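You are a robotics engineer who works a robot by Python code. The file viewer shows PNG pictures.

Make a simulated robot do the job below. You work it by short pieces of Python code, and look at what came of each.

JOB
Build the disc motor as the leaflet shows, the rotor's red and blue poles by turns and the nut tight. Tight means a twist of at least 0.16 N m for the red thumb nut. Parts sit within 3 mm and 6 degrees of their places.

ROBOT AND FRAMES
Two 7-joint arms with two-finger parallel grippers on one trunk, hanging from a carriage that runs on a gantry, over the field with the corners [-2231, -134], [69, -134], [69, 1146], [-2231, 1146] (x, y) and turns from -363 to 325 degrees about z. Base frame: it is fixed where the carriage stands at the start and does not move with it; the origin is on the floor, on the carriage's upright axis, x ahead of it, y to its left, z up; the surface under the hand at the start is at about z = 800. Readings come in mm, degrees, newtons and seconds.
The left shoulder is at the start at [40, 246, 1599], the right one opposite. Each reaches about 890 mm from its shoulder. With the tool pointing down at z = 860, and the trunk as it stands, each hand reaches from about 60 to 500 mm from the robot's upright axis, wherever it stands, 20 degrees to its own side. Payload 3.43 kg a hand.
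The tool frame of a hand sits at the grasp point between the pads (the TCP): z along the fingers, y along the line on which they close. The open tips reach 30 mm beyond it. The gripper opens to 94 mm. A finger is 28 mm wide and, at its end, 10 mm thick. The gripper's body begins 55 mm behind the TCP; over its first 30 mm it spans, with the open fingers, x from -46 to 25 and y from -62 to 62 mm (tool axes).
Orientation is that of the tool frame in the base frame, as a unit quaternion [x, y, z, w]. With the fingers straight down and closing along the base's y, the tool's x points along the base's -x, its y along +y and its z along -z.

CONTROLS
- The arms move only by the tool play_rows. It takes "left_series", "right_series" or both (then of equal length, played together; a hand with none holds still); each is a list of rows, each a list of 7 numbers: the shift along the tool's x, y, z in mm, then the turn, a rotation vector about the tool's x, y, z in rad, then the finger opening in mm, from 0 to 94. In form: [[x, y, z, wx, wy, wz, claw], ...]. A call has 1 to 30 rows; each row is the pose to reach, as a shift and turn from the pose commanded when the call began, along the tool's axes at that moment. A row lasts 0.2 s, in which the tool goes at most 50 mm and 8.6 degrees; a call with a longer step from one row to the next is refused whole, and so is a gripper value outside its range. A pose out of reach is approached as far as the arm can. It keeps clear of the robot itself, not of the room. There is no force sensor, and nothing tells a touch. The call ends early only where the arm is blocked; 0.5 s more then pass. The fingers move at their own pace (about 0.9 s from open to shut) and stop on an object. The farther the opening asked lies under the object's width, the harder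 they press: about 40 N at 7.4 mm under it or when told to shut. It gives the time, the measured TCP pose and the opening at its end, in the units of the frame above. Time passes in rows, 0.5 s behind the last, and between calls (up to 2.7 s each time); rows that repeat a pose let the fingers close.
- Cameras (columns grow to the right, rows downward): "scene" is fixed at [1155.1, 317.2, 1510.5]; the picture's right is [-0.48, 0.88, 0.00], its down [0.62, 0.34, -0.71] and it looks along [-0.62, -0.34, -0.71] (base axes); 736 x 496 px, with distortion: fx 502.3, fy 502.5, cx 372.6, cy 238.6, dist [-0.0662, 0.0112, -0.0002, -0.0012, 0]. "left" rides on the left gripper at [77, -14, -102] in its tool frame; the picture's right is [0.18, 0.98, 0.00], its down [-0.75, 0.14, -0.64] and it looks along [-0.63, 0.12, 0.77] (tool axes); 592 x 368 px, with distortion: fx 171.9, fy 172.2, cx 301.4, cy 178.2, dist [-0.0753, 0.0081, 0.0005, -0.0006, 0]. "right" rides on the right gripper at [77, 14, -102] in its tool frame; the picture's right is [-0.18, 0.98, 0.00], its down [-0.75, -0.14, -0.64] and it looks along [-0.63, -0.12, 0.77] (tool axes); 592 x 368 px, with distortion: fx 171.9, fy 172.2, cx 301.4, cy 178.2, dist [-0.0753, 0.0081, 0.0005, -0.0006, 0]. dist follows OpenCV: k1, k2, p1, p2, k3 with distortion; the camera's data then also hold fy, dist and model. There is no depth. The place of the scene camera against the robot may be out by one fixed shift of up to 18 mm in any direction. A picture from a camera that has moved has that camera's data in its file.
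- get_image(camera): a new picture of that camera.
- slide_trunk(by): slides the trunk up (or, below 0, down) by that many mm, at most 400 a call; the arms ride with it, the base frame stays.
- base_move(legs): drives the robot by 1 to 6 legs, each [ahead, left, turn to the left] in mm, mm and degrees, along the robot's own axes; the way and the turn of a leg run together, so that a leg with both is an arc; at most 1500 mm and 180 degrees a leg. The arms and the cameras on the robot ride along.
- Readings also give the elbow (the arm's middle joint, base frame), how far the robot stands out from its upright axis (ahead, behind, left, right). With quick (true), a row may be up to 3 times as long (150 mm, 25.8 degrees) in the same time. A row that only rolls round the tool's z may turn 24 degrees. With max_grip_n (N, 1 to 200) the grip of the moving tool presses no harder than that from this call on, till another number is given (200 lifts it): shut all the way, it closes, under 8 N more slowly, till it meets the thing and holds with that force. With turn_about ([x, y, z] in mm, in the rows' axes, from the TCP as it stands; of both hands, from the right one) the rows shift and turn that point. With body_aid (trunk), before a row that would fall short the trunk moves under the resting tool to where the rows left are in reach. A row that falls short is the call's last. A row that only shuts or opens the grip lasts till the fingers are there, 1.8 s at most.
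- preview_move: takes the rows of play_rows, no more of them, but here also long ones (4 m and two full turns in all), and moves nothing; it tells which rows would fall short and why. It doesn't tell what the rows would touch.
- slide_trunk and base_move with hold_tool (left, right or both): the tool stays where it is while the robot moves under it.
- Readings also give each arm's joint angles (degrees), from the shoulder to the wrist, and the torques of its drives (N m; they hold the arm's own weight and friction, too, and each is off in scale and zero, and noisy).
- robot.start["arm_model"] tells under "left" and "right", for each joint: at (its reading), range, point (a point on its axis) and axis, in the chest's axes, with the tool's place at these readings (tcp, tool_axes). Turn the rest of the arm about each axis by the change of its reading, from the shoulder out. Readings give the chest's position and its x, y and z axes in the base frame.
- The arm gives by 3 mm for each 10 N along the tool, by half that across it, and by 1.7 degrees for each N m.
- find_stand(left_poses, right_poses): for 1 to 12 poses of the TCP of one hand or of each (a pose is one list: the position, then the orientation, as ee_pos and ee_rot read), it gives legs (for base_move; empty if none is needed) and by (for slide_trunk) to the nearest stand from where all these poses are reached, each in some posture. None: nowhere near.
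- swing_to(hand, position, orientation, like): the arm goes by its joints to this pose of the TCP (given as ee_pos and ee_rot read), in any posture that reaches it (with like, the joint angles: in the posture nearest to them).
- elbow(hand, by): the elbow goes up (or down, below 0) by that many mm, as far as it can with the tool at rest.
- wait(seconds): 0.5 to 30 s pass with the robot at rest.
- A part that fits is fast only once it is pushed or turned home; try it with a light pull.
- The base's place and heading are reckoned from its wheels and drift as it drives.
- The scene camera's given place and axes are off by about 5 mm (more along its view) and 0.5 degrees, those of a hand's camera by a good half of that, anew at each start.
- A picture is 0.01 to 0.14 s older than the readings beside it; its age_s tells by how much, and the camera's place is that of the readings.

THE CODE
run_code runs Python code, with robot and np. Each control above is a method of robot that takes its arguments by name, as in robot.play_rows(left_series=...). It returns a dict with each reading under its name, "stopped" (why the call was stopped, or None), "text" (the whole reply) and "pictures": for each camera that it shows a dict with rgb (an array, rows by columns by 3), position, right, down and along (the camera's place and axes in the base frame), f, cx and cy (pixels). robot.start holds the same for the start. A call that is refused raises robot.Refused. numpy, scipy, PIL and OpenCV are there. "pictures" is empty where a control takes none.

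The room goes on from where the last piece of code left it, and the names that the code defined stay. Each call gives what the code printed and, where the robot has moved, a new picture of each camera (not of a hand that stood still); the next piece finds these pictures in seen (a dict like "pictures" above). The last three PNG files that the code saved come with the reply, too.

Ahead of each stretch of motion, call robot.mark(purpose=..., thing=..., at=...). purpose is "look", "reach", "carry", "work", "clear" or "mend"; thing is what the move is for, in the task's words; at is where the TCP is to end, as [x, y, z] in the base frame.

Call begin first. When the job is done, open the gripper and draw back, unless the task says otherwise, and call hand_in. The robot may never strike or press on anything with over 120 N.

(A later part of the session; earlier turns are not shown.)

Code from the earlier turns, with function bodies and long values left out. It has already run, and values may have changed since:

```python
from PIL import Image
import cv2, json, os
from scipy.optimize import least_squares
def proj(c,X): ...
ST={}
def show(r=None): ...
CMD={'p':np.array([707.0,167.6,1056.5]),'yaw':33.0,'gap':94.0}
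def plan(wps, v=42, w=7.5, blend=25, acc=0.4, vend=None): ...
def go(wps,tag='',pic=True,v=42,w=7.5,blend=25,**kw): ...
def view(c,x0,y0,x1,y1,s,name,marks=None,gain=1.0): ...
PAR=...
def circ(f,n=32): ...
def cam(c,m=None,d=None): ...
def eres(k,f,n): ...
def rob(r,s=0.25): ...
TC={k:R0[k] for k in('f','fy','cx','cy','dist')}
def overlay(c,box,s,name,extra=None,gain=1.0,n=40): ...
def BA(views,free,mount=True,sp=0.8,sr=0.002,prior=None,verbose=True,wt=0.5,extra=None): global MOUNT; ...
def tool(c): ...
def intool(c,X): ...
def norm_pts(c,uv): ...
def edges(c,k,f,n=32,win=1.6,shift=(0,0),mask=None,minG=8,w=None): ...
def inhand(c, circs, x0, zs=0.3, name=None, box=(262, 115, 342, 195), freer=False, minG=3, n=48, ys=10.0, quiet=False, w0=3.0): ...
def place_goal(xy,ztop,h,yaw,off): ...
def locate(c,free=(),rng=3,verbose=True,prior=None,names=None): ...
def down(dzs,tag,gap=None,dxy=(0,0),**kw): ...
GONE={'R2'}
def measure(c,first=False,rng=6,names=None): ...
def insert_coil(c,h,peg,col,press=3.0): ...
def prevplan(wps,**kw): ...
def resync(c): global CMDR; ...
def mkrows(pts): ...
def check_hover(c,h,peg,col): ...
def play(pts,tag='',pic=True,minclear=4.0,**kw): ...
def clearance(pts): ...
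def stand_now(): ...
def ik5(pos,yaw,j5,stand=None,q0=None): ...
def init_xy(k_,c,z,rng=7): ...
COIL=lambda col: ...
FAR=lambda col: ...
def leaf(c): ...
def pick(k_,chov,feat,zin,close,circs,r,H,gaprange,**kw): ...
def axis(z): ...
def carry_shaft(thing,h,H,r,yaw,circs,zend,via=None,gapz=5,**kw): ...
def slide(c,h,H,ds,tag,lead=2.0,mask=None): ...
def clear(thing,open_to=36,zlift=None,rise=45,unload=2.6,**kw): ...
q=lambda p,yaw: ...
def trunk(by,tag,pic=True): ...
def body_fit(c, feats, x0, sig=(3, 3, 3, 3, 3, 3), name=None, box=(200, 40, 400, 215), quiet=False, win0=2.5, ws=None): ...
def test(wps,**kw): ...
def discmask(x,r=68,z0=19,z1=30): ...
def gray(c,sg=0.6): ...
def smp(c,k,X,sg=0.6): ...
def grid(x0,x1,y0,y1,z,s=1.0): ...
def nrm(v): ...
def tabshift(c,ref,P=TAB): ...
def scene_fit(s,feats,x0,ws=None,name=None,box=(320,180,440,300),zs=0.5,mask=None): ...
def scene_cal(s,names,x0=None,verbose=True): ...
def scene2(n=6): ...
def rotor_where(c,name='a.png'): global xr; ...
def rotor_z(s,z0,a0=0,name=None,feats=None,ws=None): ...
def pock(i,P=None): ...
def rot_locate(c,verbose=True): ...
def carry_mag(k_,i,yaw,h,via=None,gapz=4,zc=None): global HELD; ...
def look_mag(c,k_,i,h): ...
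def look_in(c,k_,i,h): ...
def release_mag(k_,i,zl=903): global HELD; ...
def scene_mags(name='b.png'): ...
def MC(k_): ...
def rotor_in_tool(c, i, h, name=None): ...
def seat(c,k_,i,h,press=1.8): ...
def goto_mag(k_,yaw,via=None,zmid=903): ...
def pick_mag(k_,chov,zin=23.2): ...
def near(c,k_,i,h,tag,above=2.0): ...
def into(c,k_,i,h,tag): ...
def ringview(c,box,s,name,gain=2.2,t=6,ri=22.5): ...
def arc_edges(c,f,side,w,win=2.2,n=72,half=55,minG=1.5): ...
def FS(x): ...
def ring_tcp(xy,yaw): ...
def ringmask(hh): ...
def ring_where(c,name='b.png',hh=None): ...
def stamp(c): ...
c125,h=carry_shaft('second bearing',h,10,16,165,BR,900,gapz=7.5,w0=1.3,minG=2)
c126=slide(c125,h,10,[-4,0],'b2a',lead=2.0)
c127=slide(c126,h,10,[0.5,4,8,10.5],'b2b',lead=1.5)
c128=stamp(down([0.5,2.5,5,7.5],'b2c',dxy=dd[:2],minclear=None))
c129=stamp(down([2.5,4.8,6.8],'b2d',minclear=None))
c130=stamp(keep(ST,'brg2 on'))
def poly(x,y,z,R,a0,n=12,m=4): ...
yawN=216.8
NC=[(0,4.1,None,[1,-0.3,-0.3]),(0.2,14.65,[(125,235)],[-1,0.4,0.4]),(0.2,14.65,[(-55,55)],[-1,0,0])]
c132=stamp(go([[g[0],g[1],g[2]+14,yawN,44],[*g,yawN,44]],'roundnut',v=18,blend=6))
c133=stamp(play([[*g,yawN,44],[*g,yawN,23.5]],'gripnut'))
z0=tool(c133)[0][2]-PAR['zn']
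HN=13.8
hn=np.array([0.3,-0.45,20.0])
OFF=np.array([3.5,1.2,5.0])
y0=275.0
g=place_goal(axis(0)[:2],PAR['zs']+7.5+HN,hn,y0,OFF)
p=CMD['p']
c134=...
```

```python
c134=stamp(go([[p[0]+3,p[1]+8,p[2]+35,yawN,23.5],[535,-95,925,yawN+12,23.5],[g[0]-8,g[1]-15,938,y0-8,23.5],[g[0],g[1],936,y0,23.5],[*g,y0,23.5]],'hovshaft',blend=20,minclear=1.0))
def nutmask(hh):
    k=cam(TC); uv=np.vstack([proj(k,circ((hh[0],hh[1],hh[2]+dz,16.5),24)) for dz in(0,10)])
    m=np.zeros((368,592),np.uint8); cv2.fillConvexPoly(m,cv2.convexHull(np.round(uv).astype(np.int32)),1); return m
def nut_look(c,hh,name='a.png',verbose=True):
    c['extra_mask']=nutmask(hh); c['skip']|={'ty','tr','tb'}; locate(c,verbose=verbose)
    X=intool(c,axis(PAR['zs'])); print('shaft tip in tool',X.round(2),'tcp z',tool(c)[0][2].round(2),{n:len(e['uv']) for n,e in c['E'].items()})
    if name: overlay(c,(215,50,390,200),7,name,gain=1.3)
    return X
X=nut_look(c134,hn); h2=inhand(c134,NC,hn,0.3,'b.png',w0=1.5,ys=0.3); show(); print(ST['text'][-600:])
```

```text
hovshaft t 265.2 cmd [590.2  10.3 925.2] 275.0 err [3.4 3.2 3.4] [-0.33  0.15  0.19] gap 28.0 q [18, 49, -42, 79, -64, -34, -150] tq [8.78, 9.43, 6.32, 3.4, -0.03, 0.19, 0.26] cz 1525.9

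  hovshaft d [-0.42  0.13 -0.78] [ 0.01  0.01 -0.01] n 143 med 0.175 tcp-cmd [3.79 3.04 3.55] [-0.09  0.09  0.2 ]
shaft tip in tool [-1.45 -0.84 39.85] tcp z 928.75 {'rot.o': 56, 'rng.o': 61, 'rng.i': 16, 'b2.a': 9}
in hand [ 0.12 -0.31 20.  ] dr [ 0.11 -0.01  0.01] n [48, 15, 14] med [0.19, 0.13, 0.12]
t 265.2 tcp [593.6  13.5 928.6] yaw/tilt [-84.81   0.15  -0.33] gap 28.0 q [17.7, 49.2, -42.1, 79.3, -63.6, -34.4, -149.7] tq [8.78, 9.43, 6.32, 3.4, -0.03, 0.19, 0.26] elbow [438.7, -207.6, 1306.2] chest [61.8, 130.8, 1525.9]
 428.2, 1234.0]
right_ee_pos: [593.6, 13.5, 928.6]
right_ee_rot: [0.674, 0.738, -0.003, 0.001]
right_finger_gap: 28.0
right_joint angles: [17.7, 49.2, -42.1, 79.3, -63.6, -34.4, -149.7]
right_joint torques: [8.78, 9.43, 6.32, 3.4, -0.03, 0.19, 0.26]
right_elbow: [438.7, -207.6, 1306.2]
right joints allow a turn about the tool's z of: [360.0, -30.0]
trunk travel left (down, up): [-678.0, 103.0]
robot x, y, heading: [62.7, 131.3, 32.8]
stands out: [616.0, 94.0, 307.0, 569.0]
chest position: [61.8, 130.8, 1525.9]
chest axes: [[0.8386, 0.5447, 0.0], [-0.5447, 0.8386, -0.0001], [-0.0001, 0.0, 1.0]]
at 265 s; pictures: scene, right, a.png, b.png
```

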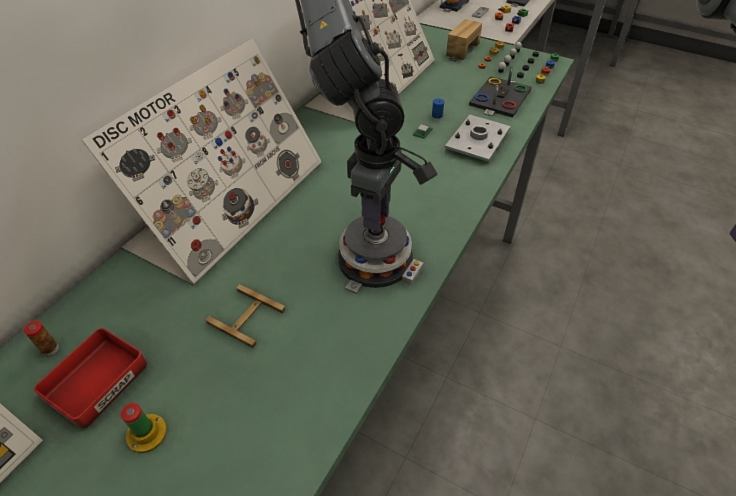

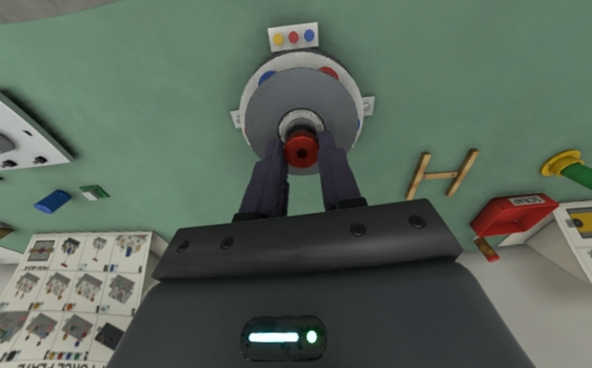

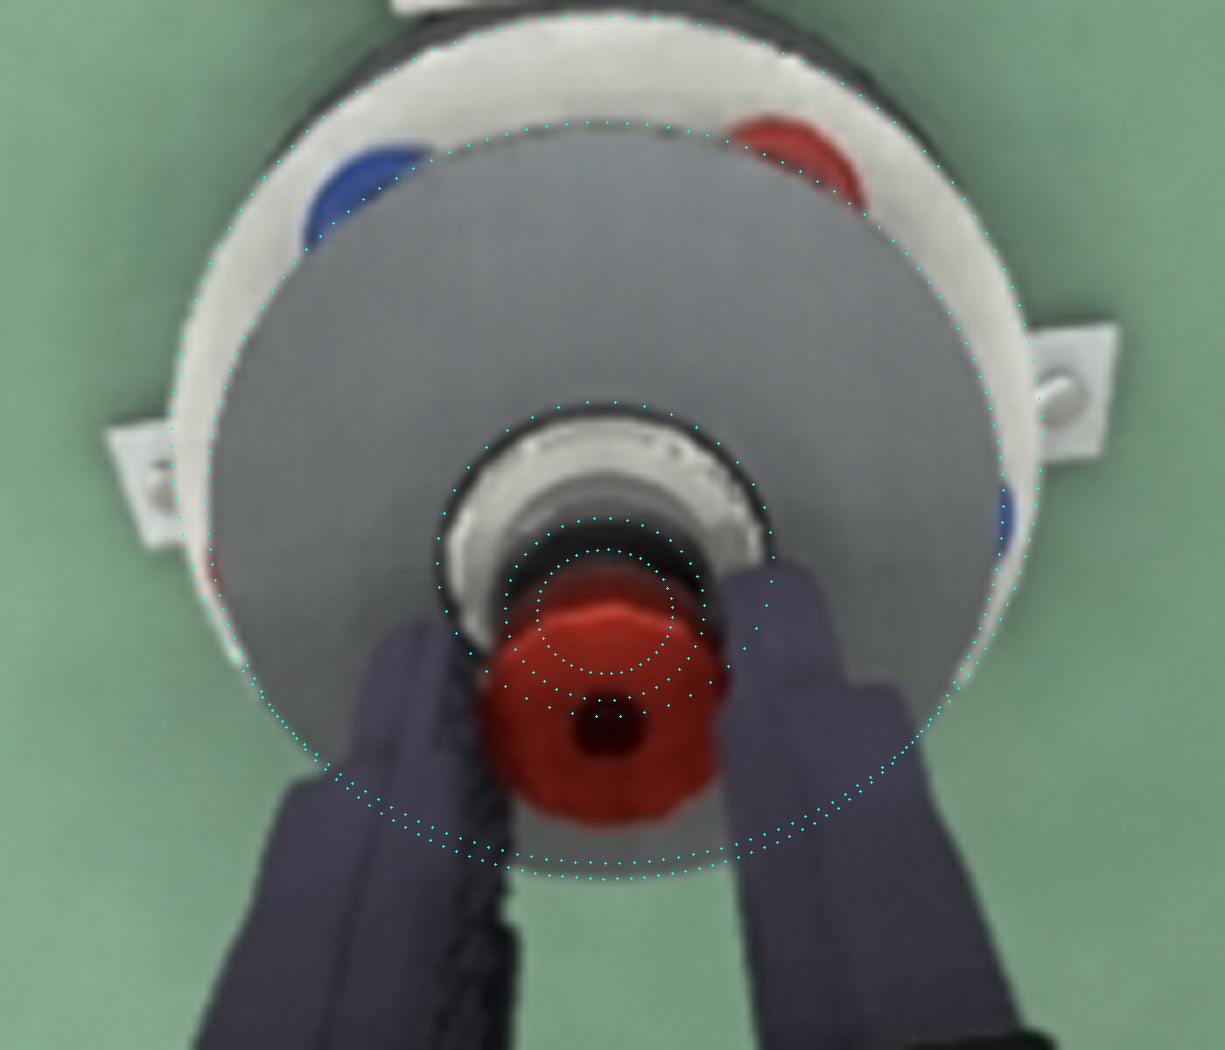

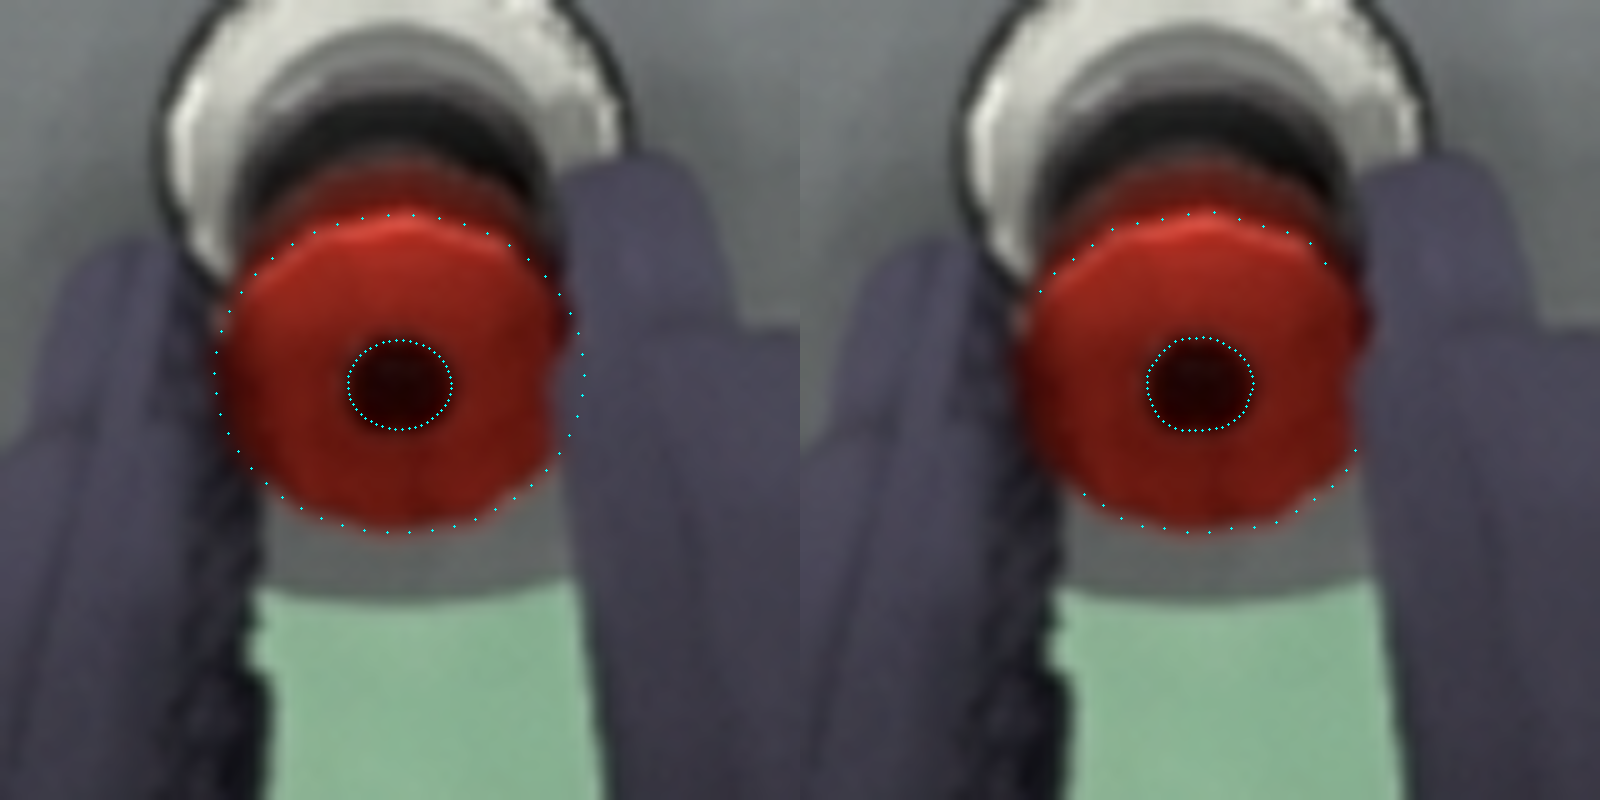

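```python
hn=np.array([0.15,-0.32,20.0])
# tie the rotor, ring and bearing centres to the fixed terminal block in the views at hand
c134['skip']-={'ty','tr','tb'}; measure(c134)
VV=[c125,c126,c127,c128,c129,c130,c134]
BA(VV,['rotx','roty','rngx','rngy','zrp','b2x','b2y','zd'],mount=False,prior=dict(rotx=0.25,roty=0.25,rngx=0.4,rngy=0.4,zrp=0.4,b2x=0.25,b2y=0.25,zd=0.2))
X=intool(c134,axis(PAR['zs'])); print(X.round(2))
dd=tool(c134)[1]@(X-hn-[0,0,HN+1.5]); print(dd.round(2))
c135=stamp(down([-dd[2]*0.5,-dd[2]],'nut1',dxy=dd[:2],minclear=None))
def nut_look(c,hh,name='a.png',verbose=True):
    c['extra_mask']=nutmask(hh); locate(c,verbose=verbose)
    X=intool(c,axis(PAR['zs'])); print('shaft tip in tool',X.round(2),'tcp z',tool(c)[0][2].round(2),{n:len(e['uv']) for n,e in c['E'].items()})
    if name: overlay(c,(215,20,390,200),6,name,gain=1.3)
    return X
X=nut_look(c135,hn)
```

```text
rotx=593.19(0.10) roty=11.78(0.09) rngx=593.17(0.10) rngy=11.89(0.09) zrp=865.81(0.14) b2x=592.88(0.14) b2y=11.75(0.13) zd=847.71(0.14)
  hovshaft d [ 0.03  0.61 -0.05] [ 0.04 -0.01  0.06] n 195 med 0.155 tcp-cmd [ 5.16 -0.47  6.53] [ 0.19 -0.11  0.03]
  b2a d [ 1.06 -0.03  1.84] [-0.07  0.04  0.  ] n 196 med 0.16 tcp-cmd [5.11 0.95 4.49] [ 0.17 -0.04  0.02]
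  b2b d [-0.58  0.28 -0.05] [ 0.01  0.06 -0.05] n 190 med 0.168 tcp-cmd [3.63 1.6  4.73] [ 0.25  0.   -0.  ]
  b2c d [0.23 0.04 1.37] [-0.08  0.09  0.05] n 179 med 0.183 tcp-cmd [3.43 1.38 4.08] [ 0.18 -0.09 -0.01]
  b2d d [-0.3  -0.11  0.5 ] [0.02 0.04 0.02] n 177 med 0.199 tcp-cmd [3.52 1.1  6.77] [0.14 0.05 0.04]
  brg2 on d [ 1.35 -0.11 -0.18] [-0.03 -0.06  0.02] n 256 med 0.143 tcp-cmd [3.64 0.92 4.95] [-0.06 -0.11  0.06]
  hovshaft d [-0.26 -0.01 -0.41] [0.03 0.05 0.03] n 203 med 0.218 tcp-cmd [3.92 2.93 3.9 ] [-0.07  0.14  0.23]
[-1.34 -0.93 40.21]
[-0.48 -1.55 -4.9 ]
nut1 t 266.0 cmd [589.7   8.7 920.3] 275.0 err [4.2 1.2 4.5] [-0.08  0.08  0.11] gap 28.0 q [17, 49, -42, 79, -63, -34, -150] tq [9.01, 9.32, 5.86, 3.36, 0.03, 0.14, 0.13] cz 1525.9

  nut1 d [0.62 0.7  0.99] [ 0.06 -0.02  0.04] n 205 med 0.185 tcp-cmd [4.25 1.73 4.57] [-0.04  0.12  0.25]
shaft tip in tool [ 1.35 -0.55 35.97] tcp z 924.86 {'ty': 20, 'tr': 20, 'tb': 20, 'rot.o': 55, 'rng.o': 61, 'rng.i': 17, 'b2.a': 11}
at 266 s; pictures: scene, right, a.png
```

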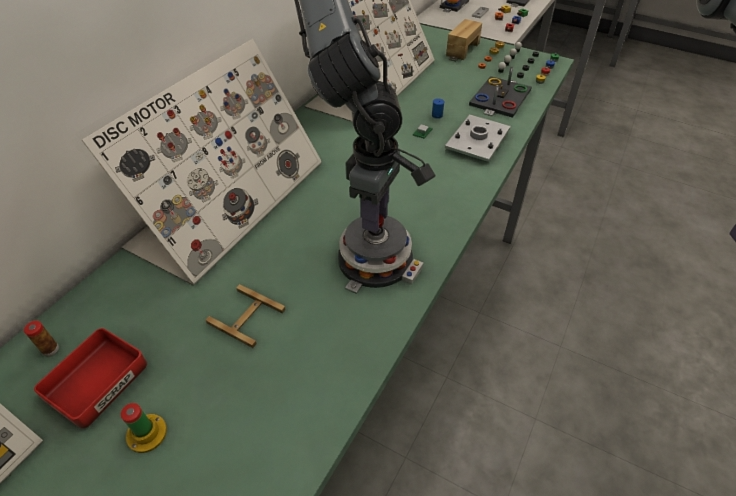

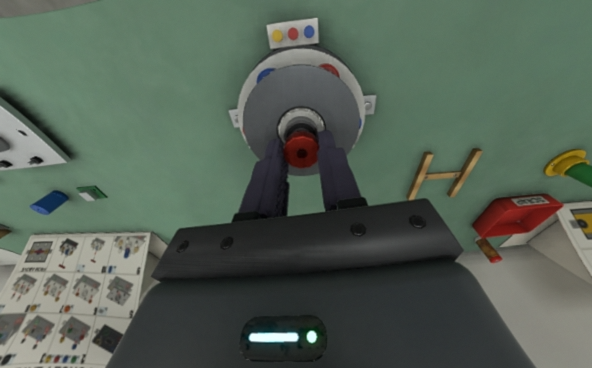

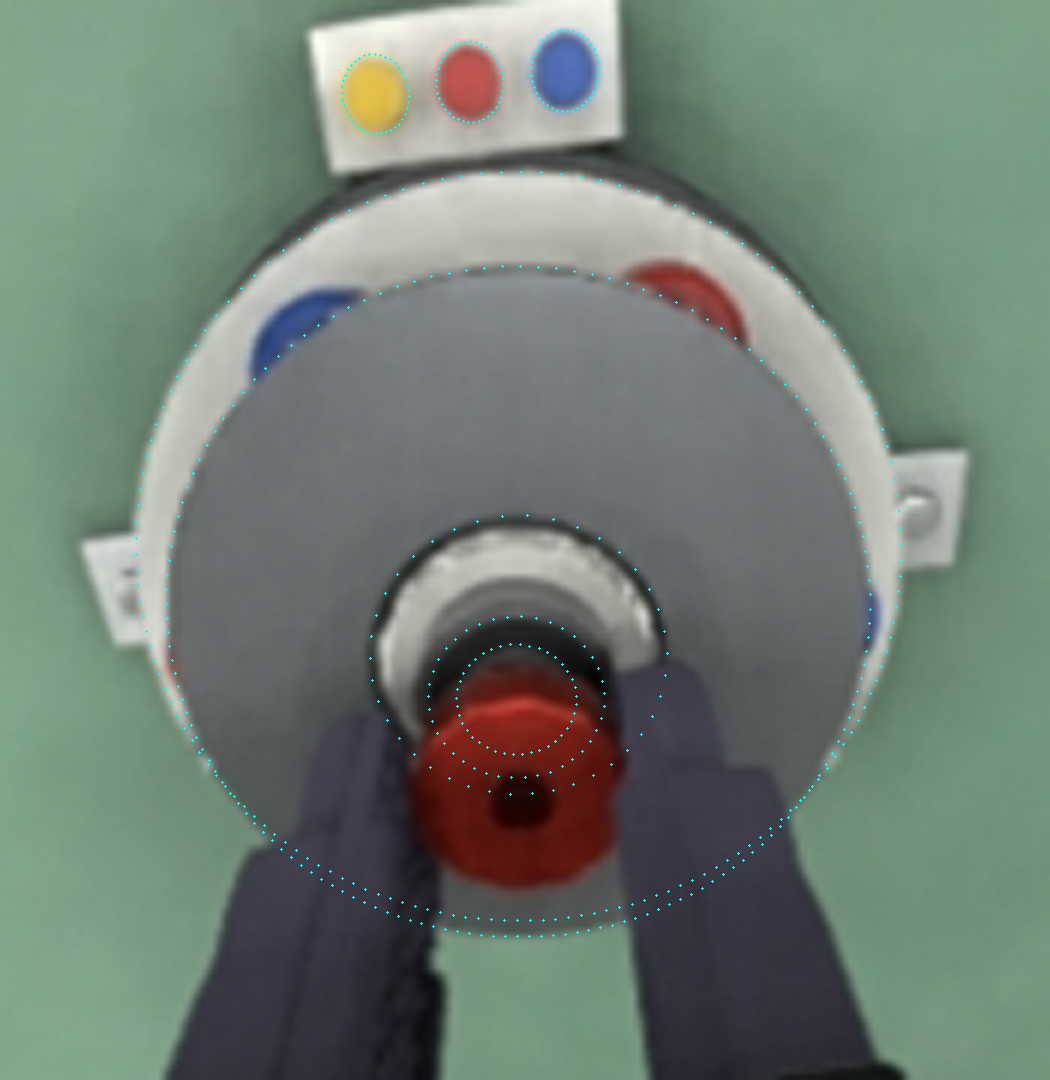

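```python
dd=tool(c135)[1]@np.array([1.0,-0.2,0])
c136=stamp(down([1,2.8,4.4],'nut2',dxy=dd[:2],minclear=None))
X=nut_look(c136,hn); h2=inhand(c136,NC,hn,0.3,'b.png',w0=1.5,ys=0.3)
```

```text
nut2 t 267.1 cmd [589.4   9.7 915.9] 275.0 err [4.5 2.2 5.5] [-0.16 -0.01  0.11] gap 28.0 q [18, 49, -43, 78, -62, -34, -151] tq [10.0, 8.49, 6.18, 3.44, -0.02, 0.25, 0.14] cz 1525.8

  nut2 d [-0.29  1.09  0.58] [ 0.07  0.04 -0.  ] n 200 med 0.195 tcp-cmd [4.67 1.82 5.16] [-0.12  0.07  0.07]
shaft tip in tool [ 0.35 -0.8  32.15] tcp z 921.05 {'ty': 20, 'tr': 20, 'tb': 20, 'rot.o': 53, 'rng.o': 61, 'rng.i': 16, 'b2.a': 9}
in hand [ 0.14 -0.29 19.94] dr [0.16 0.03 0.05] n [48, 15, 14] med [0.36, 0.13, 0.25]
at 267 s; pictures: scene, right, a.png, b.png
```

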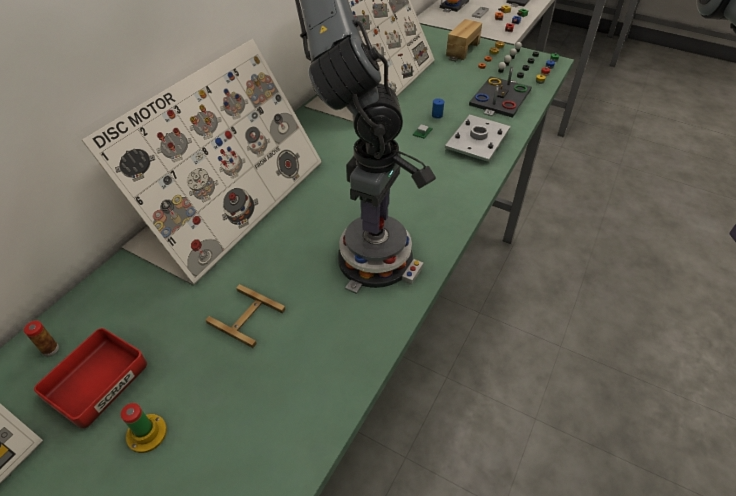

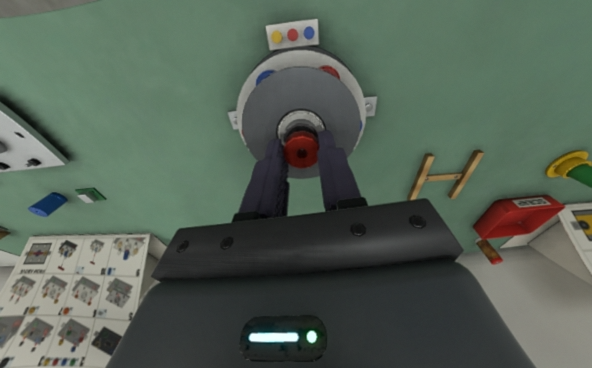

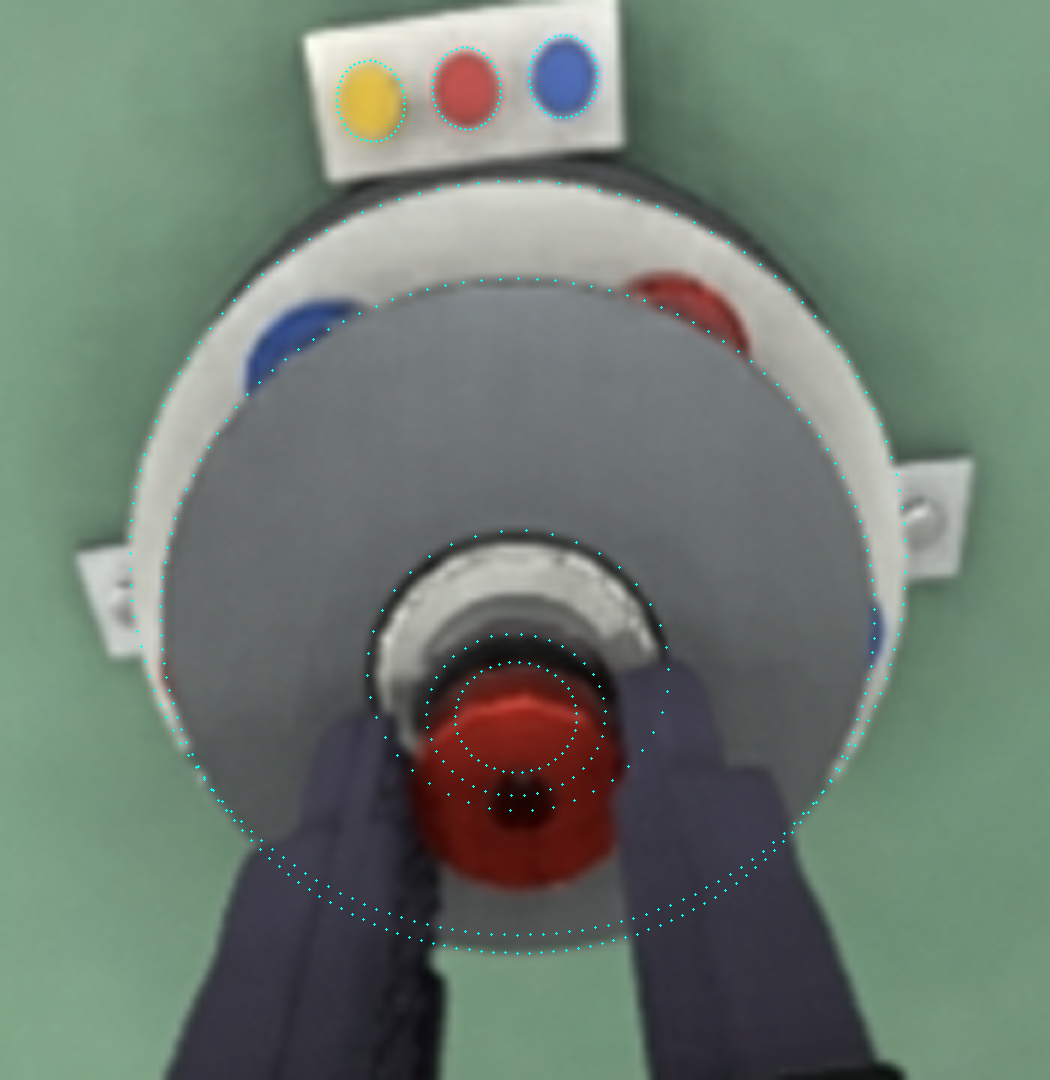

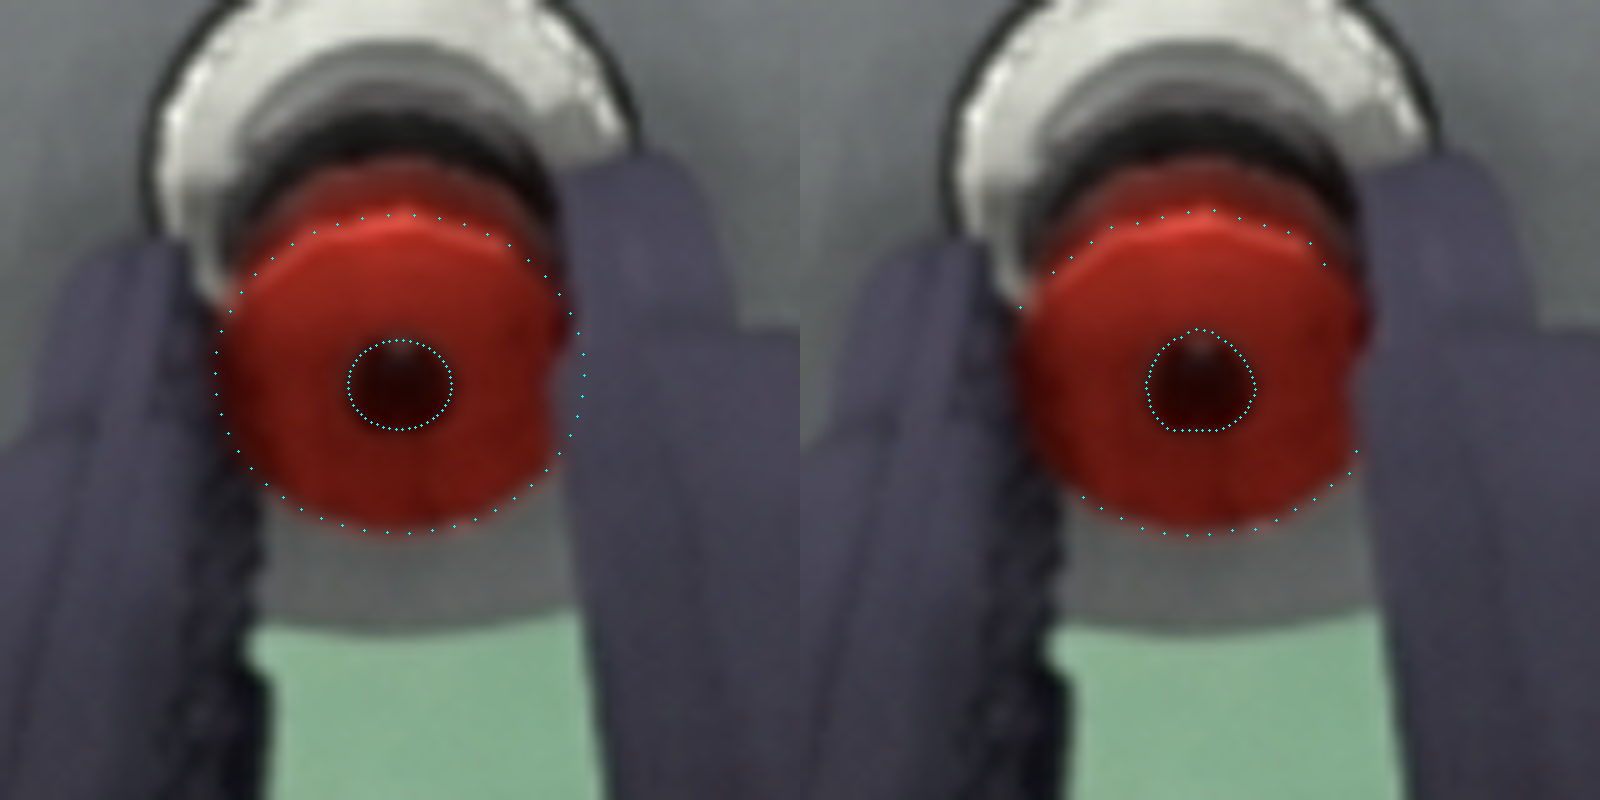

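```python
robot.mark(purpose='work',thing='red thumb nut',at=[PAR['ax'],PAR['ay'],912])
dd=tool(c136)[1]@np.array([0.1,-0.35,0])
c137=stamp(down([1,2],'nut3',dxy=dd[:2],minclear=None))
X=nut_look(c137,hn,None); h2=inhand(c137,NC[1:],hn,0.3,None,w0=1.5,ys=0.3)
```

```text
nut3 t 267.7 cmd [589.    9.8 913.9] 275.0 err [4.4 2.4 5.9] [-0.16 -0.01  0.11] gap 27.3 q [18, 48, -43, 78, -62, -34, -151] tq [8.5, 8.24, 5.43, 3.59, -0.23, 0.43, 0.19] cz 1525.8

  nut3 d [-0.92  0.46  0.09] [ 0.03  0.08 -0.01] n 196 med 0.227 tcp-cmd [4.15 2.31 4.99] [-0.07 -0.    0.1 ]
shaft tip in tool [-0.32 -0.03 29.98] tcp z 918.88 {'ty': 20, 'tr': 20, 'tb': 20, 'rot.o': 54, 'rng.o': 60, 'rng.i': 14, 'b2.a': 7}
in hand [-0.72 -0.28 19.97] dr [0.03 0.03] n [14, 15] med [0.17, 0.25]
at 268 s; pictures: scene
```

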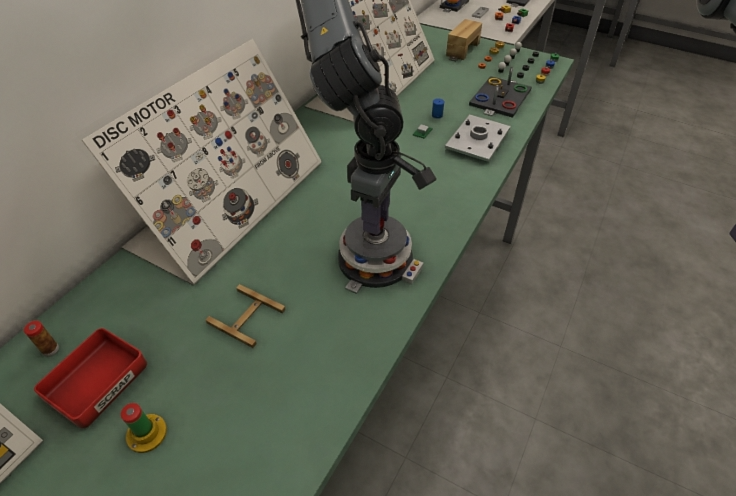

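```python
a=view(c136,262,115,342,195,10,None,None,1.7); b=view(c137,262,115,342,195,10,None,None,1.7)
Image.fromarray(np.hstack([a,b])).save('a.png')
for zs in (0.05,3): inhand(c137,NC,[0,-0.3,19.0],zs,None,w0=2.0,ys=0.3); inhand(c136,NC,[0,-0.3,20.0],zs,None,w0=2.0,ys=0.3)
s=scene2(); view(s,345,190,415,260,14,'b.png',None,gain=1.6);None
```

```text
in hand [-0.23 -0.16 19.  ] dr [ 0.15 -0.03  0.02] n [48, 14, 15] med [0.28, 0.12, 0.25]
in hand [ 0.11 -0.29 20.  ] dr [0.16 0.03 0.06] n [48, 15, 14] med [0.36, 0.13, 0.26]
in hand [-0.24 -0.16 19.01] dr [ 0.15 -0.03  0.02] n [48, 14, 15] med [0.28, 0.12, 0.25]
in hand [ 0.74 -0.19 18.93] dr [ 0.14 -0.01  0.01] n [48, 15, 14] med [0.31, 0.16, 0.11]
at 268 s; pictures: a.png, b.png
```

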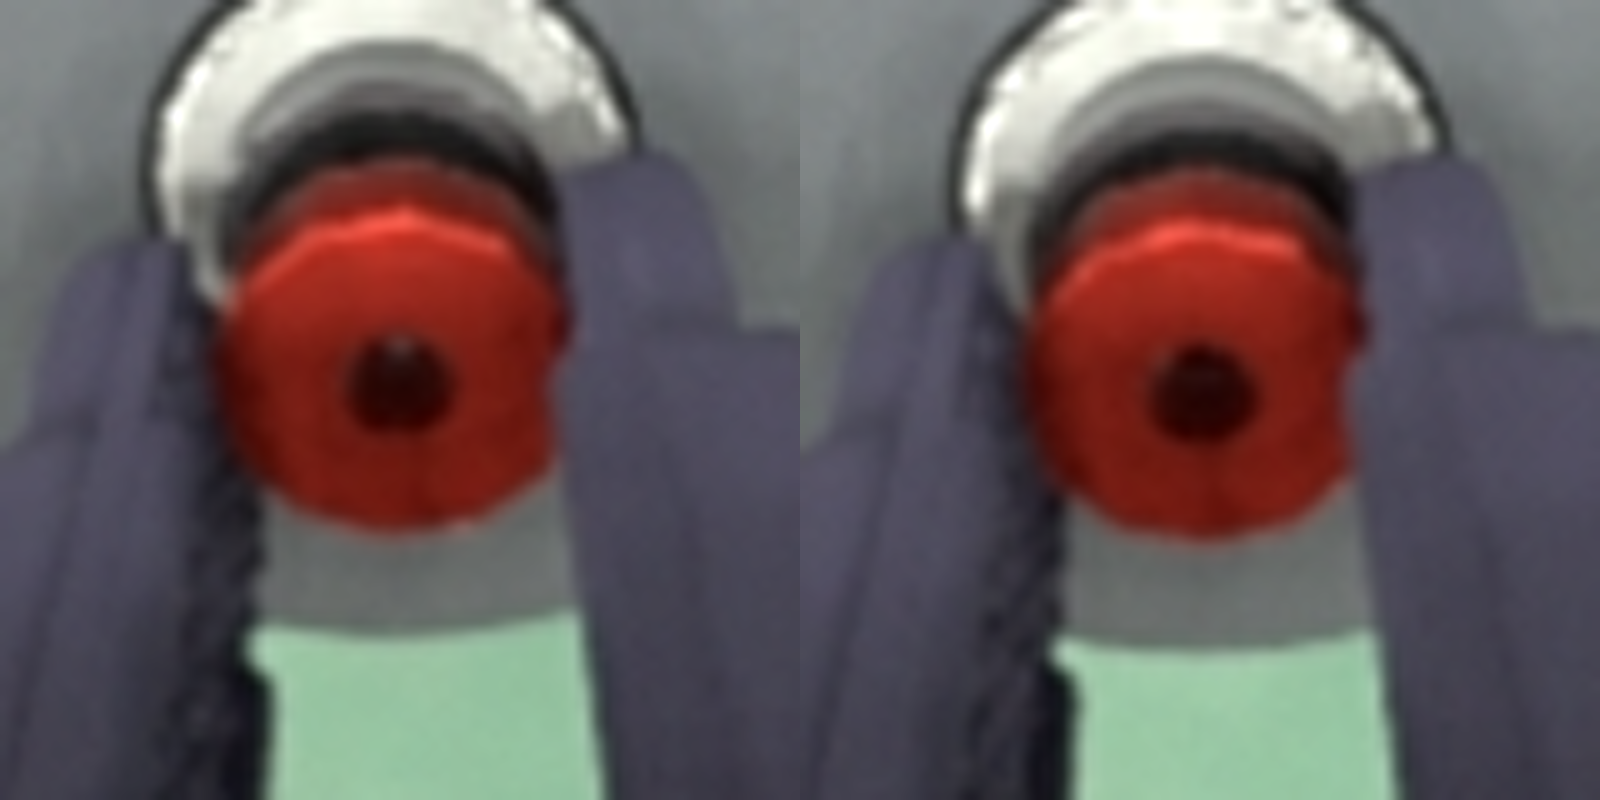

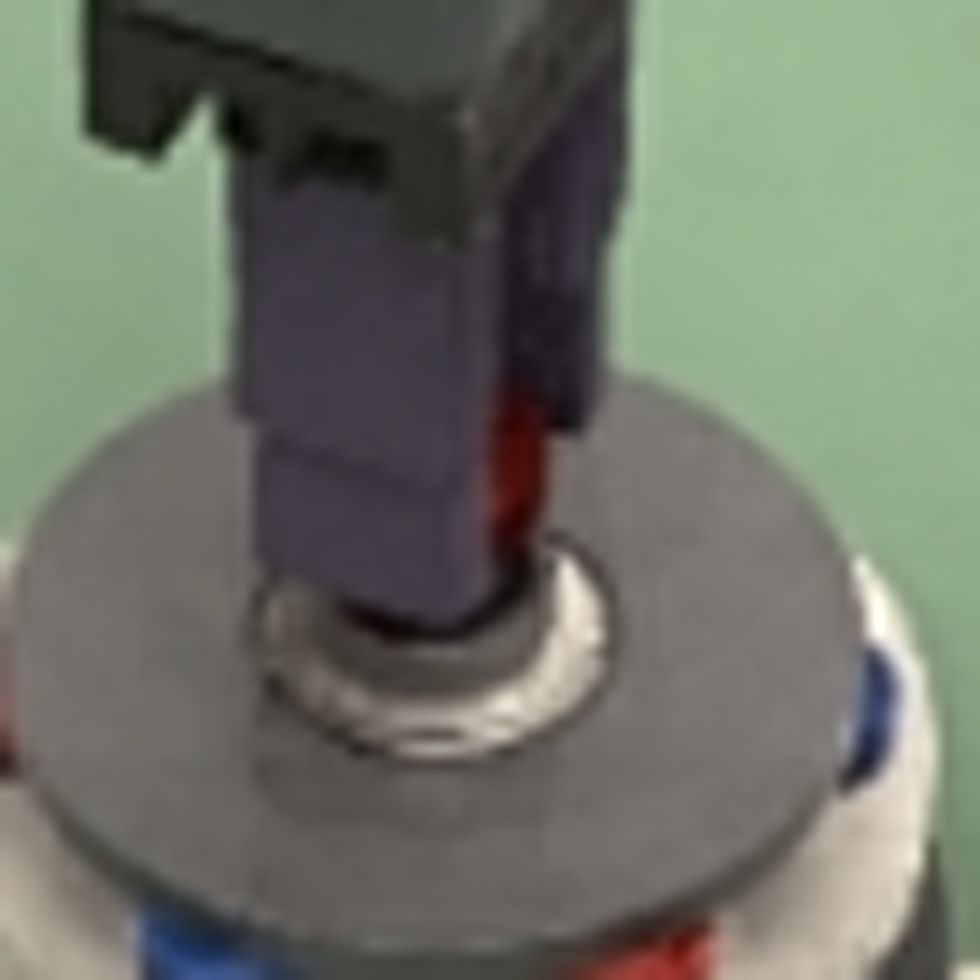

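```python
def turn(dy,dz=0,tag='turn',step=22,gap=None,dxy=(0,0),pic=True,pre=(),post=(),**kw):
    # dy<0: clockwise seen from above
    n=max(1,int(np.ceil(abs(dy)/step))); w=np.ones(n+2) if n>2 else np.ones(n)
    if n>2: w[0]=w[-1]=0.5; w=w[:]; 
    if n>2 and (n)*step>=abs(dy): w=np.r_[0.5,np.ones(n-1),0.5]
    t=np.cumsum(w)/w.sum(); p=CMD['p'].copy(); y=CMD['yaw']; gp=CMD['gap'] if gap is None else gap
    pts=list(pre)+[[p[0]+dxy[0]*a,p[1]+dxy[1]*a,p[2]+dz*a,y+dy*a,gp] for a in t]+list(post)
    c=play(pts,tag,pic,minclear=None,**kw)
    return stamp(c) if pic else None
def nut_state(c,name=None,z0=19.0):
    X=nut_look(c,np.array([0,-0.3,z0]),name,verbose=False); pt,Rt=tool(c)
    # the nut is on the shaft's axis, so its place in the picture gives its height
    a=inhand(c,NC,[X[0],-0.3,z0],0.02,None,w0=2.0,ys=1,quiet=True)
    o=cam(TC)['position']; A=intool(c,axis(899)); t=(A[0]-o[0])/(a[0]-o[0]); P=o+(a-o)*t
    print('nut top in tool',P.round(2),'axis y',A[1].round(2),'=> nut top z',(pt+Rt@P)[2].round(2),'| tcp-cmd',(pt-c['cp']).round(2),'gap',c['gap'],'J7 tq',c['tq'][6])
    return P,(pt+Rt@P)[2]
nut_state(c137); nut_state(c136,z0=20)
c138=turn(-165,-0.6,'t1a')
P,zt=nut_state(c138,'a.png')
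```

```text
shaft tip in tool [-3.200e-01 -2.000e-02  2.997e+01] tcp z 918.87 {'ty': 20, 'tr': 20, 'tb': 20, 'rot.o': 54, 'rng.o': 60, 'rng.i': 14, 'b2.a': 8}
nut top in tool [-0.34 -0.14 19.17] axis y -0.02 => nut top z 899.7 | tcp-cmd [4.15 2.32 4.98] gap 27.3 J7 tq 0.19
shaft tip in tool [ 0.35 -0.8  32.17] tcp z 921.07 {'ty': 20, 'tr': 20, 'tb': 20, 'rot.o': 53, 'rng.o': 61, 'rng.i': 16, 'b2.a': 9}
nut top in tool [ 0.33 -0.25 19.64] axis y -0.81 => nut top z 901.43 | tcp-cmd [4.66 1.82 5.17] gap 28.0 J7 tq 0.14
t1a t 269.8 cmd [589.    9.8 913.3] 110.0 err [4.6 2.9 3.1] [-0.13 -0.19 -0.21] gap 27.2 q [1, 26, 3, 76, -68, -62, -16] tq [5.78, 5.66, 3.16, 5.12, -0.77, 0.15, 0.31] cz 1525.5
shaft tip in tool [-0.62 -0.3  28.54] tcp z 917.44 {'rot.o': 53, 'rng.o': 61, 'rng.i': 15}
nut top in tool [-0.57 -0.19 20.5 ] axis y -0.32 => nut top z 896.94 | tcp-cmd [3.97 1.38 4.14] gap 27.2 J7 tq 0.31
at 270 s; pictures: scene, right, a.png
```

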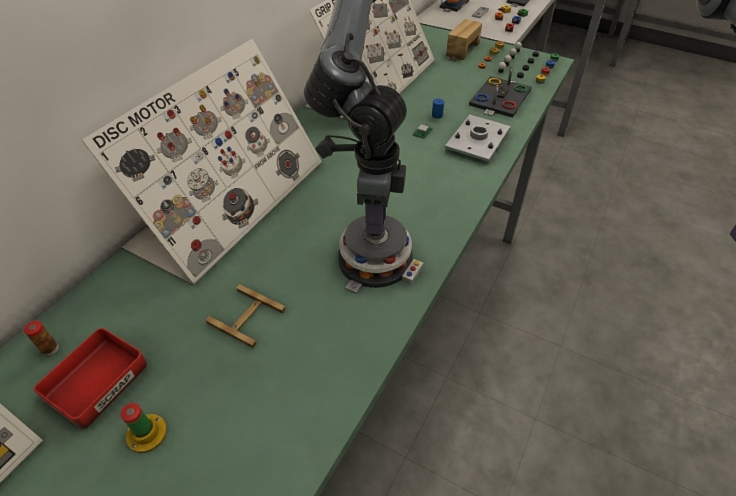

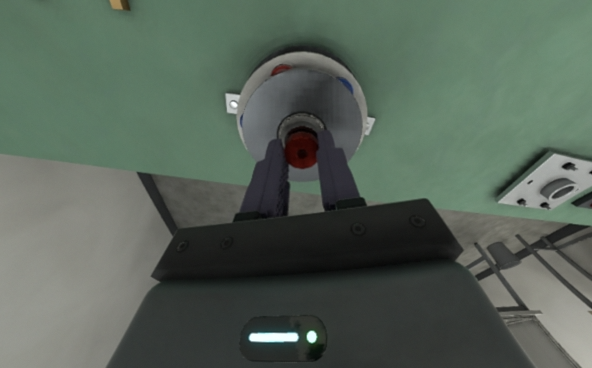

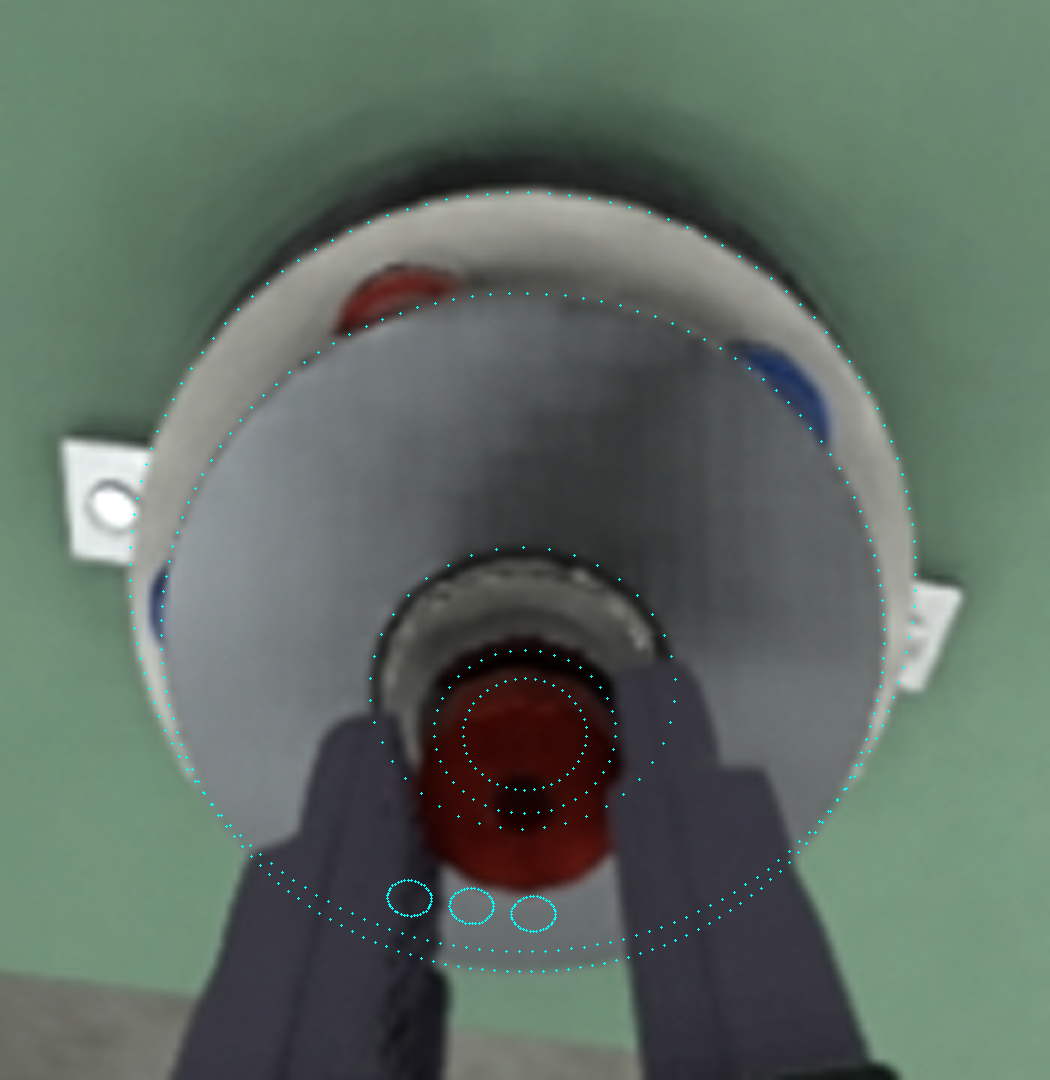

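```python
c139=turn(-82,-0.9,'t1b')
P,zt=nut_state(c139,'a.png',z0=20)
def nut_scene(z0,name='b.png'):
    s=scene2(8); k=s; a0=np.degrees(np.arctan2(*(k['position'][:2]-axis(0)[:2])[::-1])); z=z0
    res=[]
    for f0,arc,w,dz in(((4.15,),180,[1,0,0],0),((14.6,),40,[-1,0,0],0)):
        z=z0
        for it in range(3):
            f=(PAR['ax'],PAR['ay'],z,f0[0]); e=edges(s,k,f,48,win=1.5,w=w,minG=1.5)
            if e is None: break
            ok=np.abs((e['idx']*7.5-a0+180)%360-180)<=arc
            if ok.sum()<4: break
            N=norm_pts(s,e['uv'][ok]); z=least_squares(lambda p:rob(eres(k,(f[0],f[1],p[0],f[3]+(p[1] if arc==180 else 0)),N),0.3),[z,0]).x[0]
        res.append(round(float(z),2))
    print('scene nut top z (hole, rim)',res)
    view(s,350,200,405,255,18,name,np.vstack([proj(s,circ((PAR['ax'],PAR['ay'],res[0],r),36)) for r in(4.15,14.6)]+[proj(s,circ((PAR['ax'],PAR['ay'],877.9,16),36))]),gain=2.0)
    return res
nut_scene(zt)
```

```text
t1b t 271.1 cmd [589.    9.8 912.4] 28.0 err [5.1 2.6 3.8] [ 0.03 -0.11 -0.23] gap 27.2 q [-2, 8, 22, 81, -46, -79, 28] tq [2.94, 3.12, 2.22, 5.55, -0.17, -0.46, 0.19] cz 1525.4
shaft tip in tool [-0.17  0.17 28.34] tcp z 917.24 {'rot.o': 54, 'rng.o': 63, 'rng.i': 14}
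nut top in tool [-0.18 -0.04 19.3 ] axis y 0.17 => nut top z 897.94 | tcp-cmd [4.05 1.7  4.85] gap 27.2 J7 tq 0.19
scene nut top z (hole, rim) [897.79, 897.49]
at 271 s; pictures: scene, right, a.png, b.png
```

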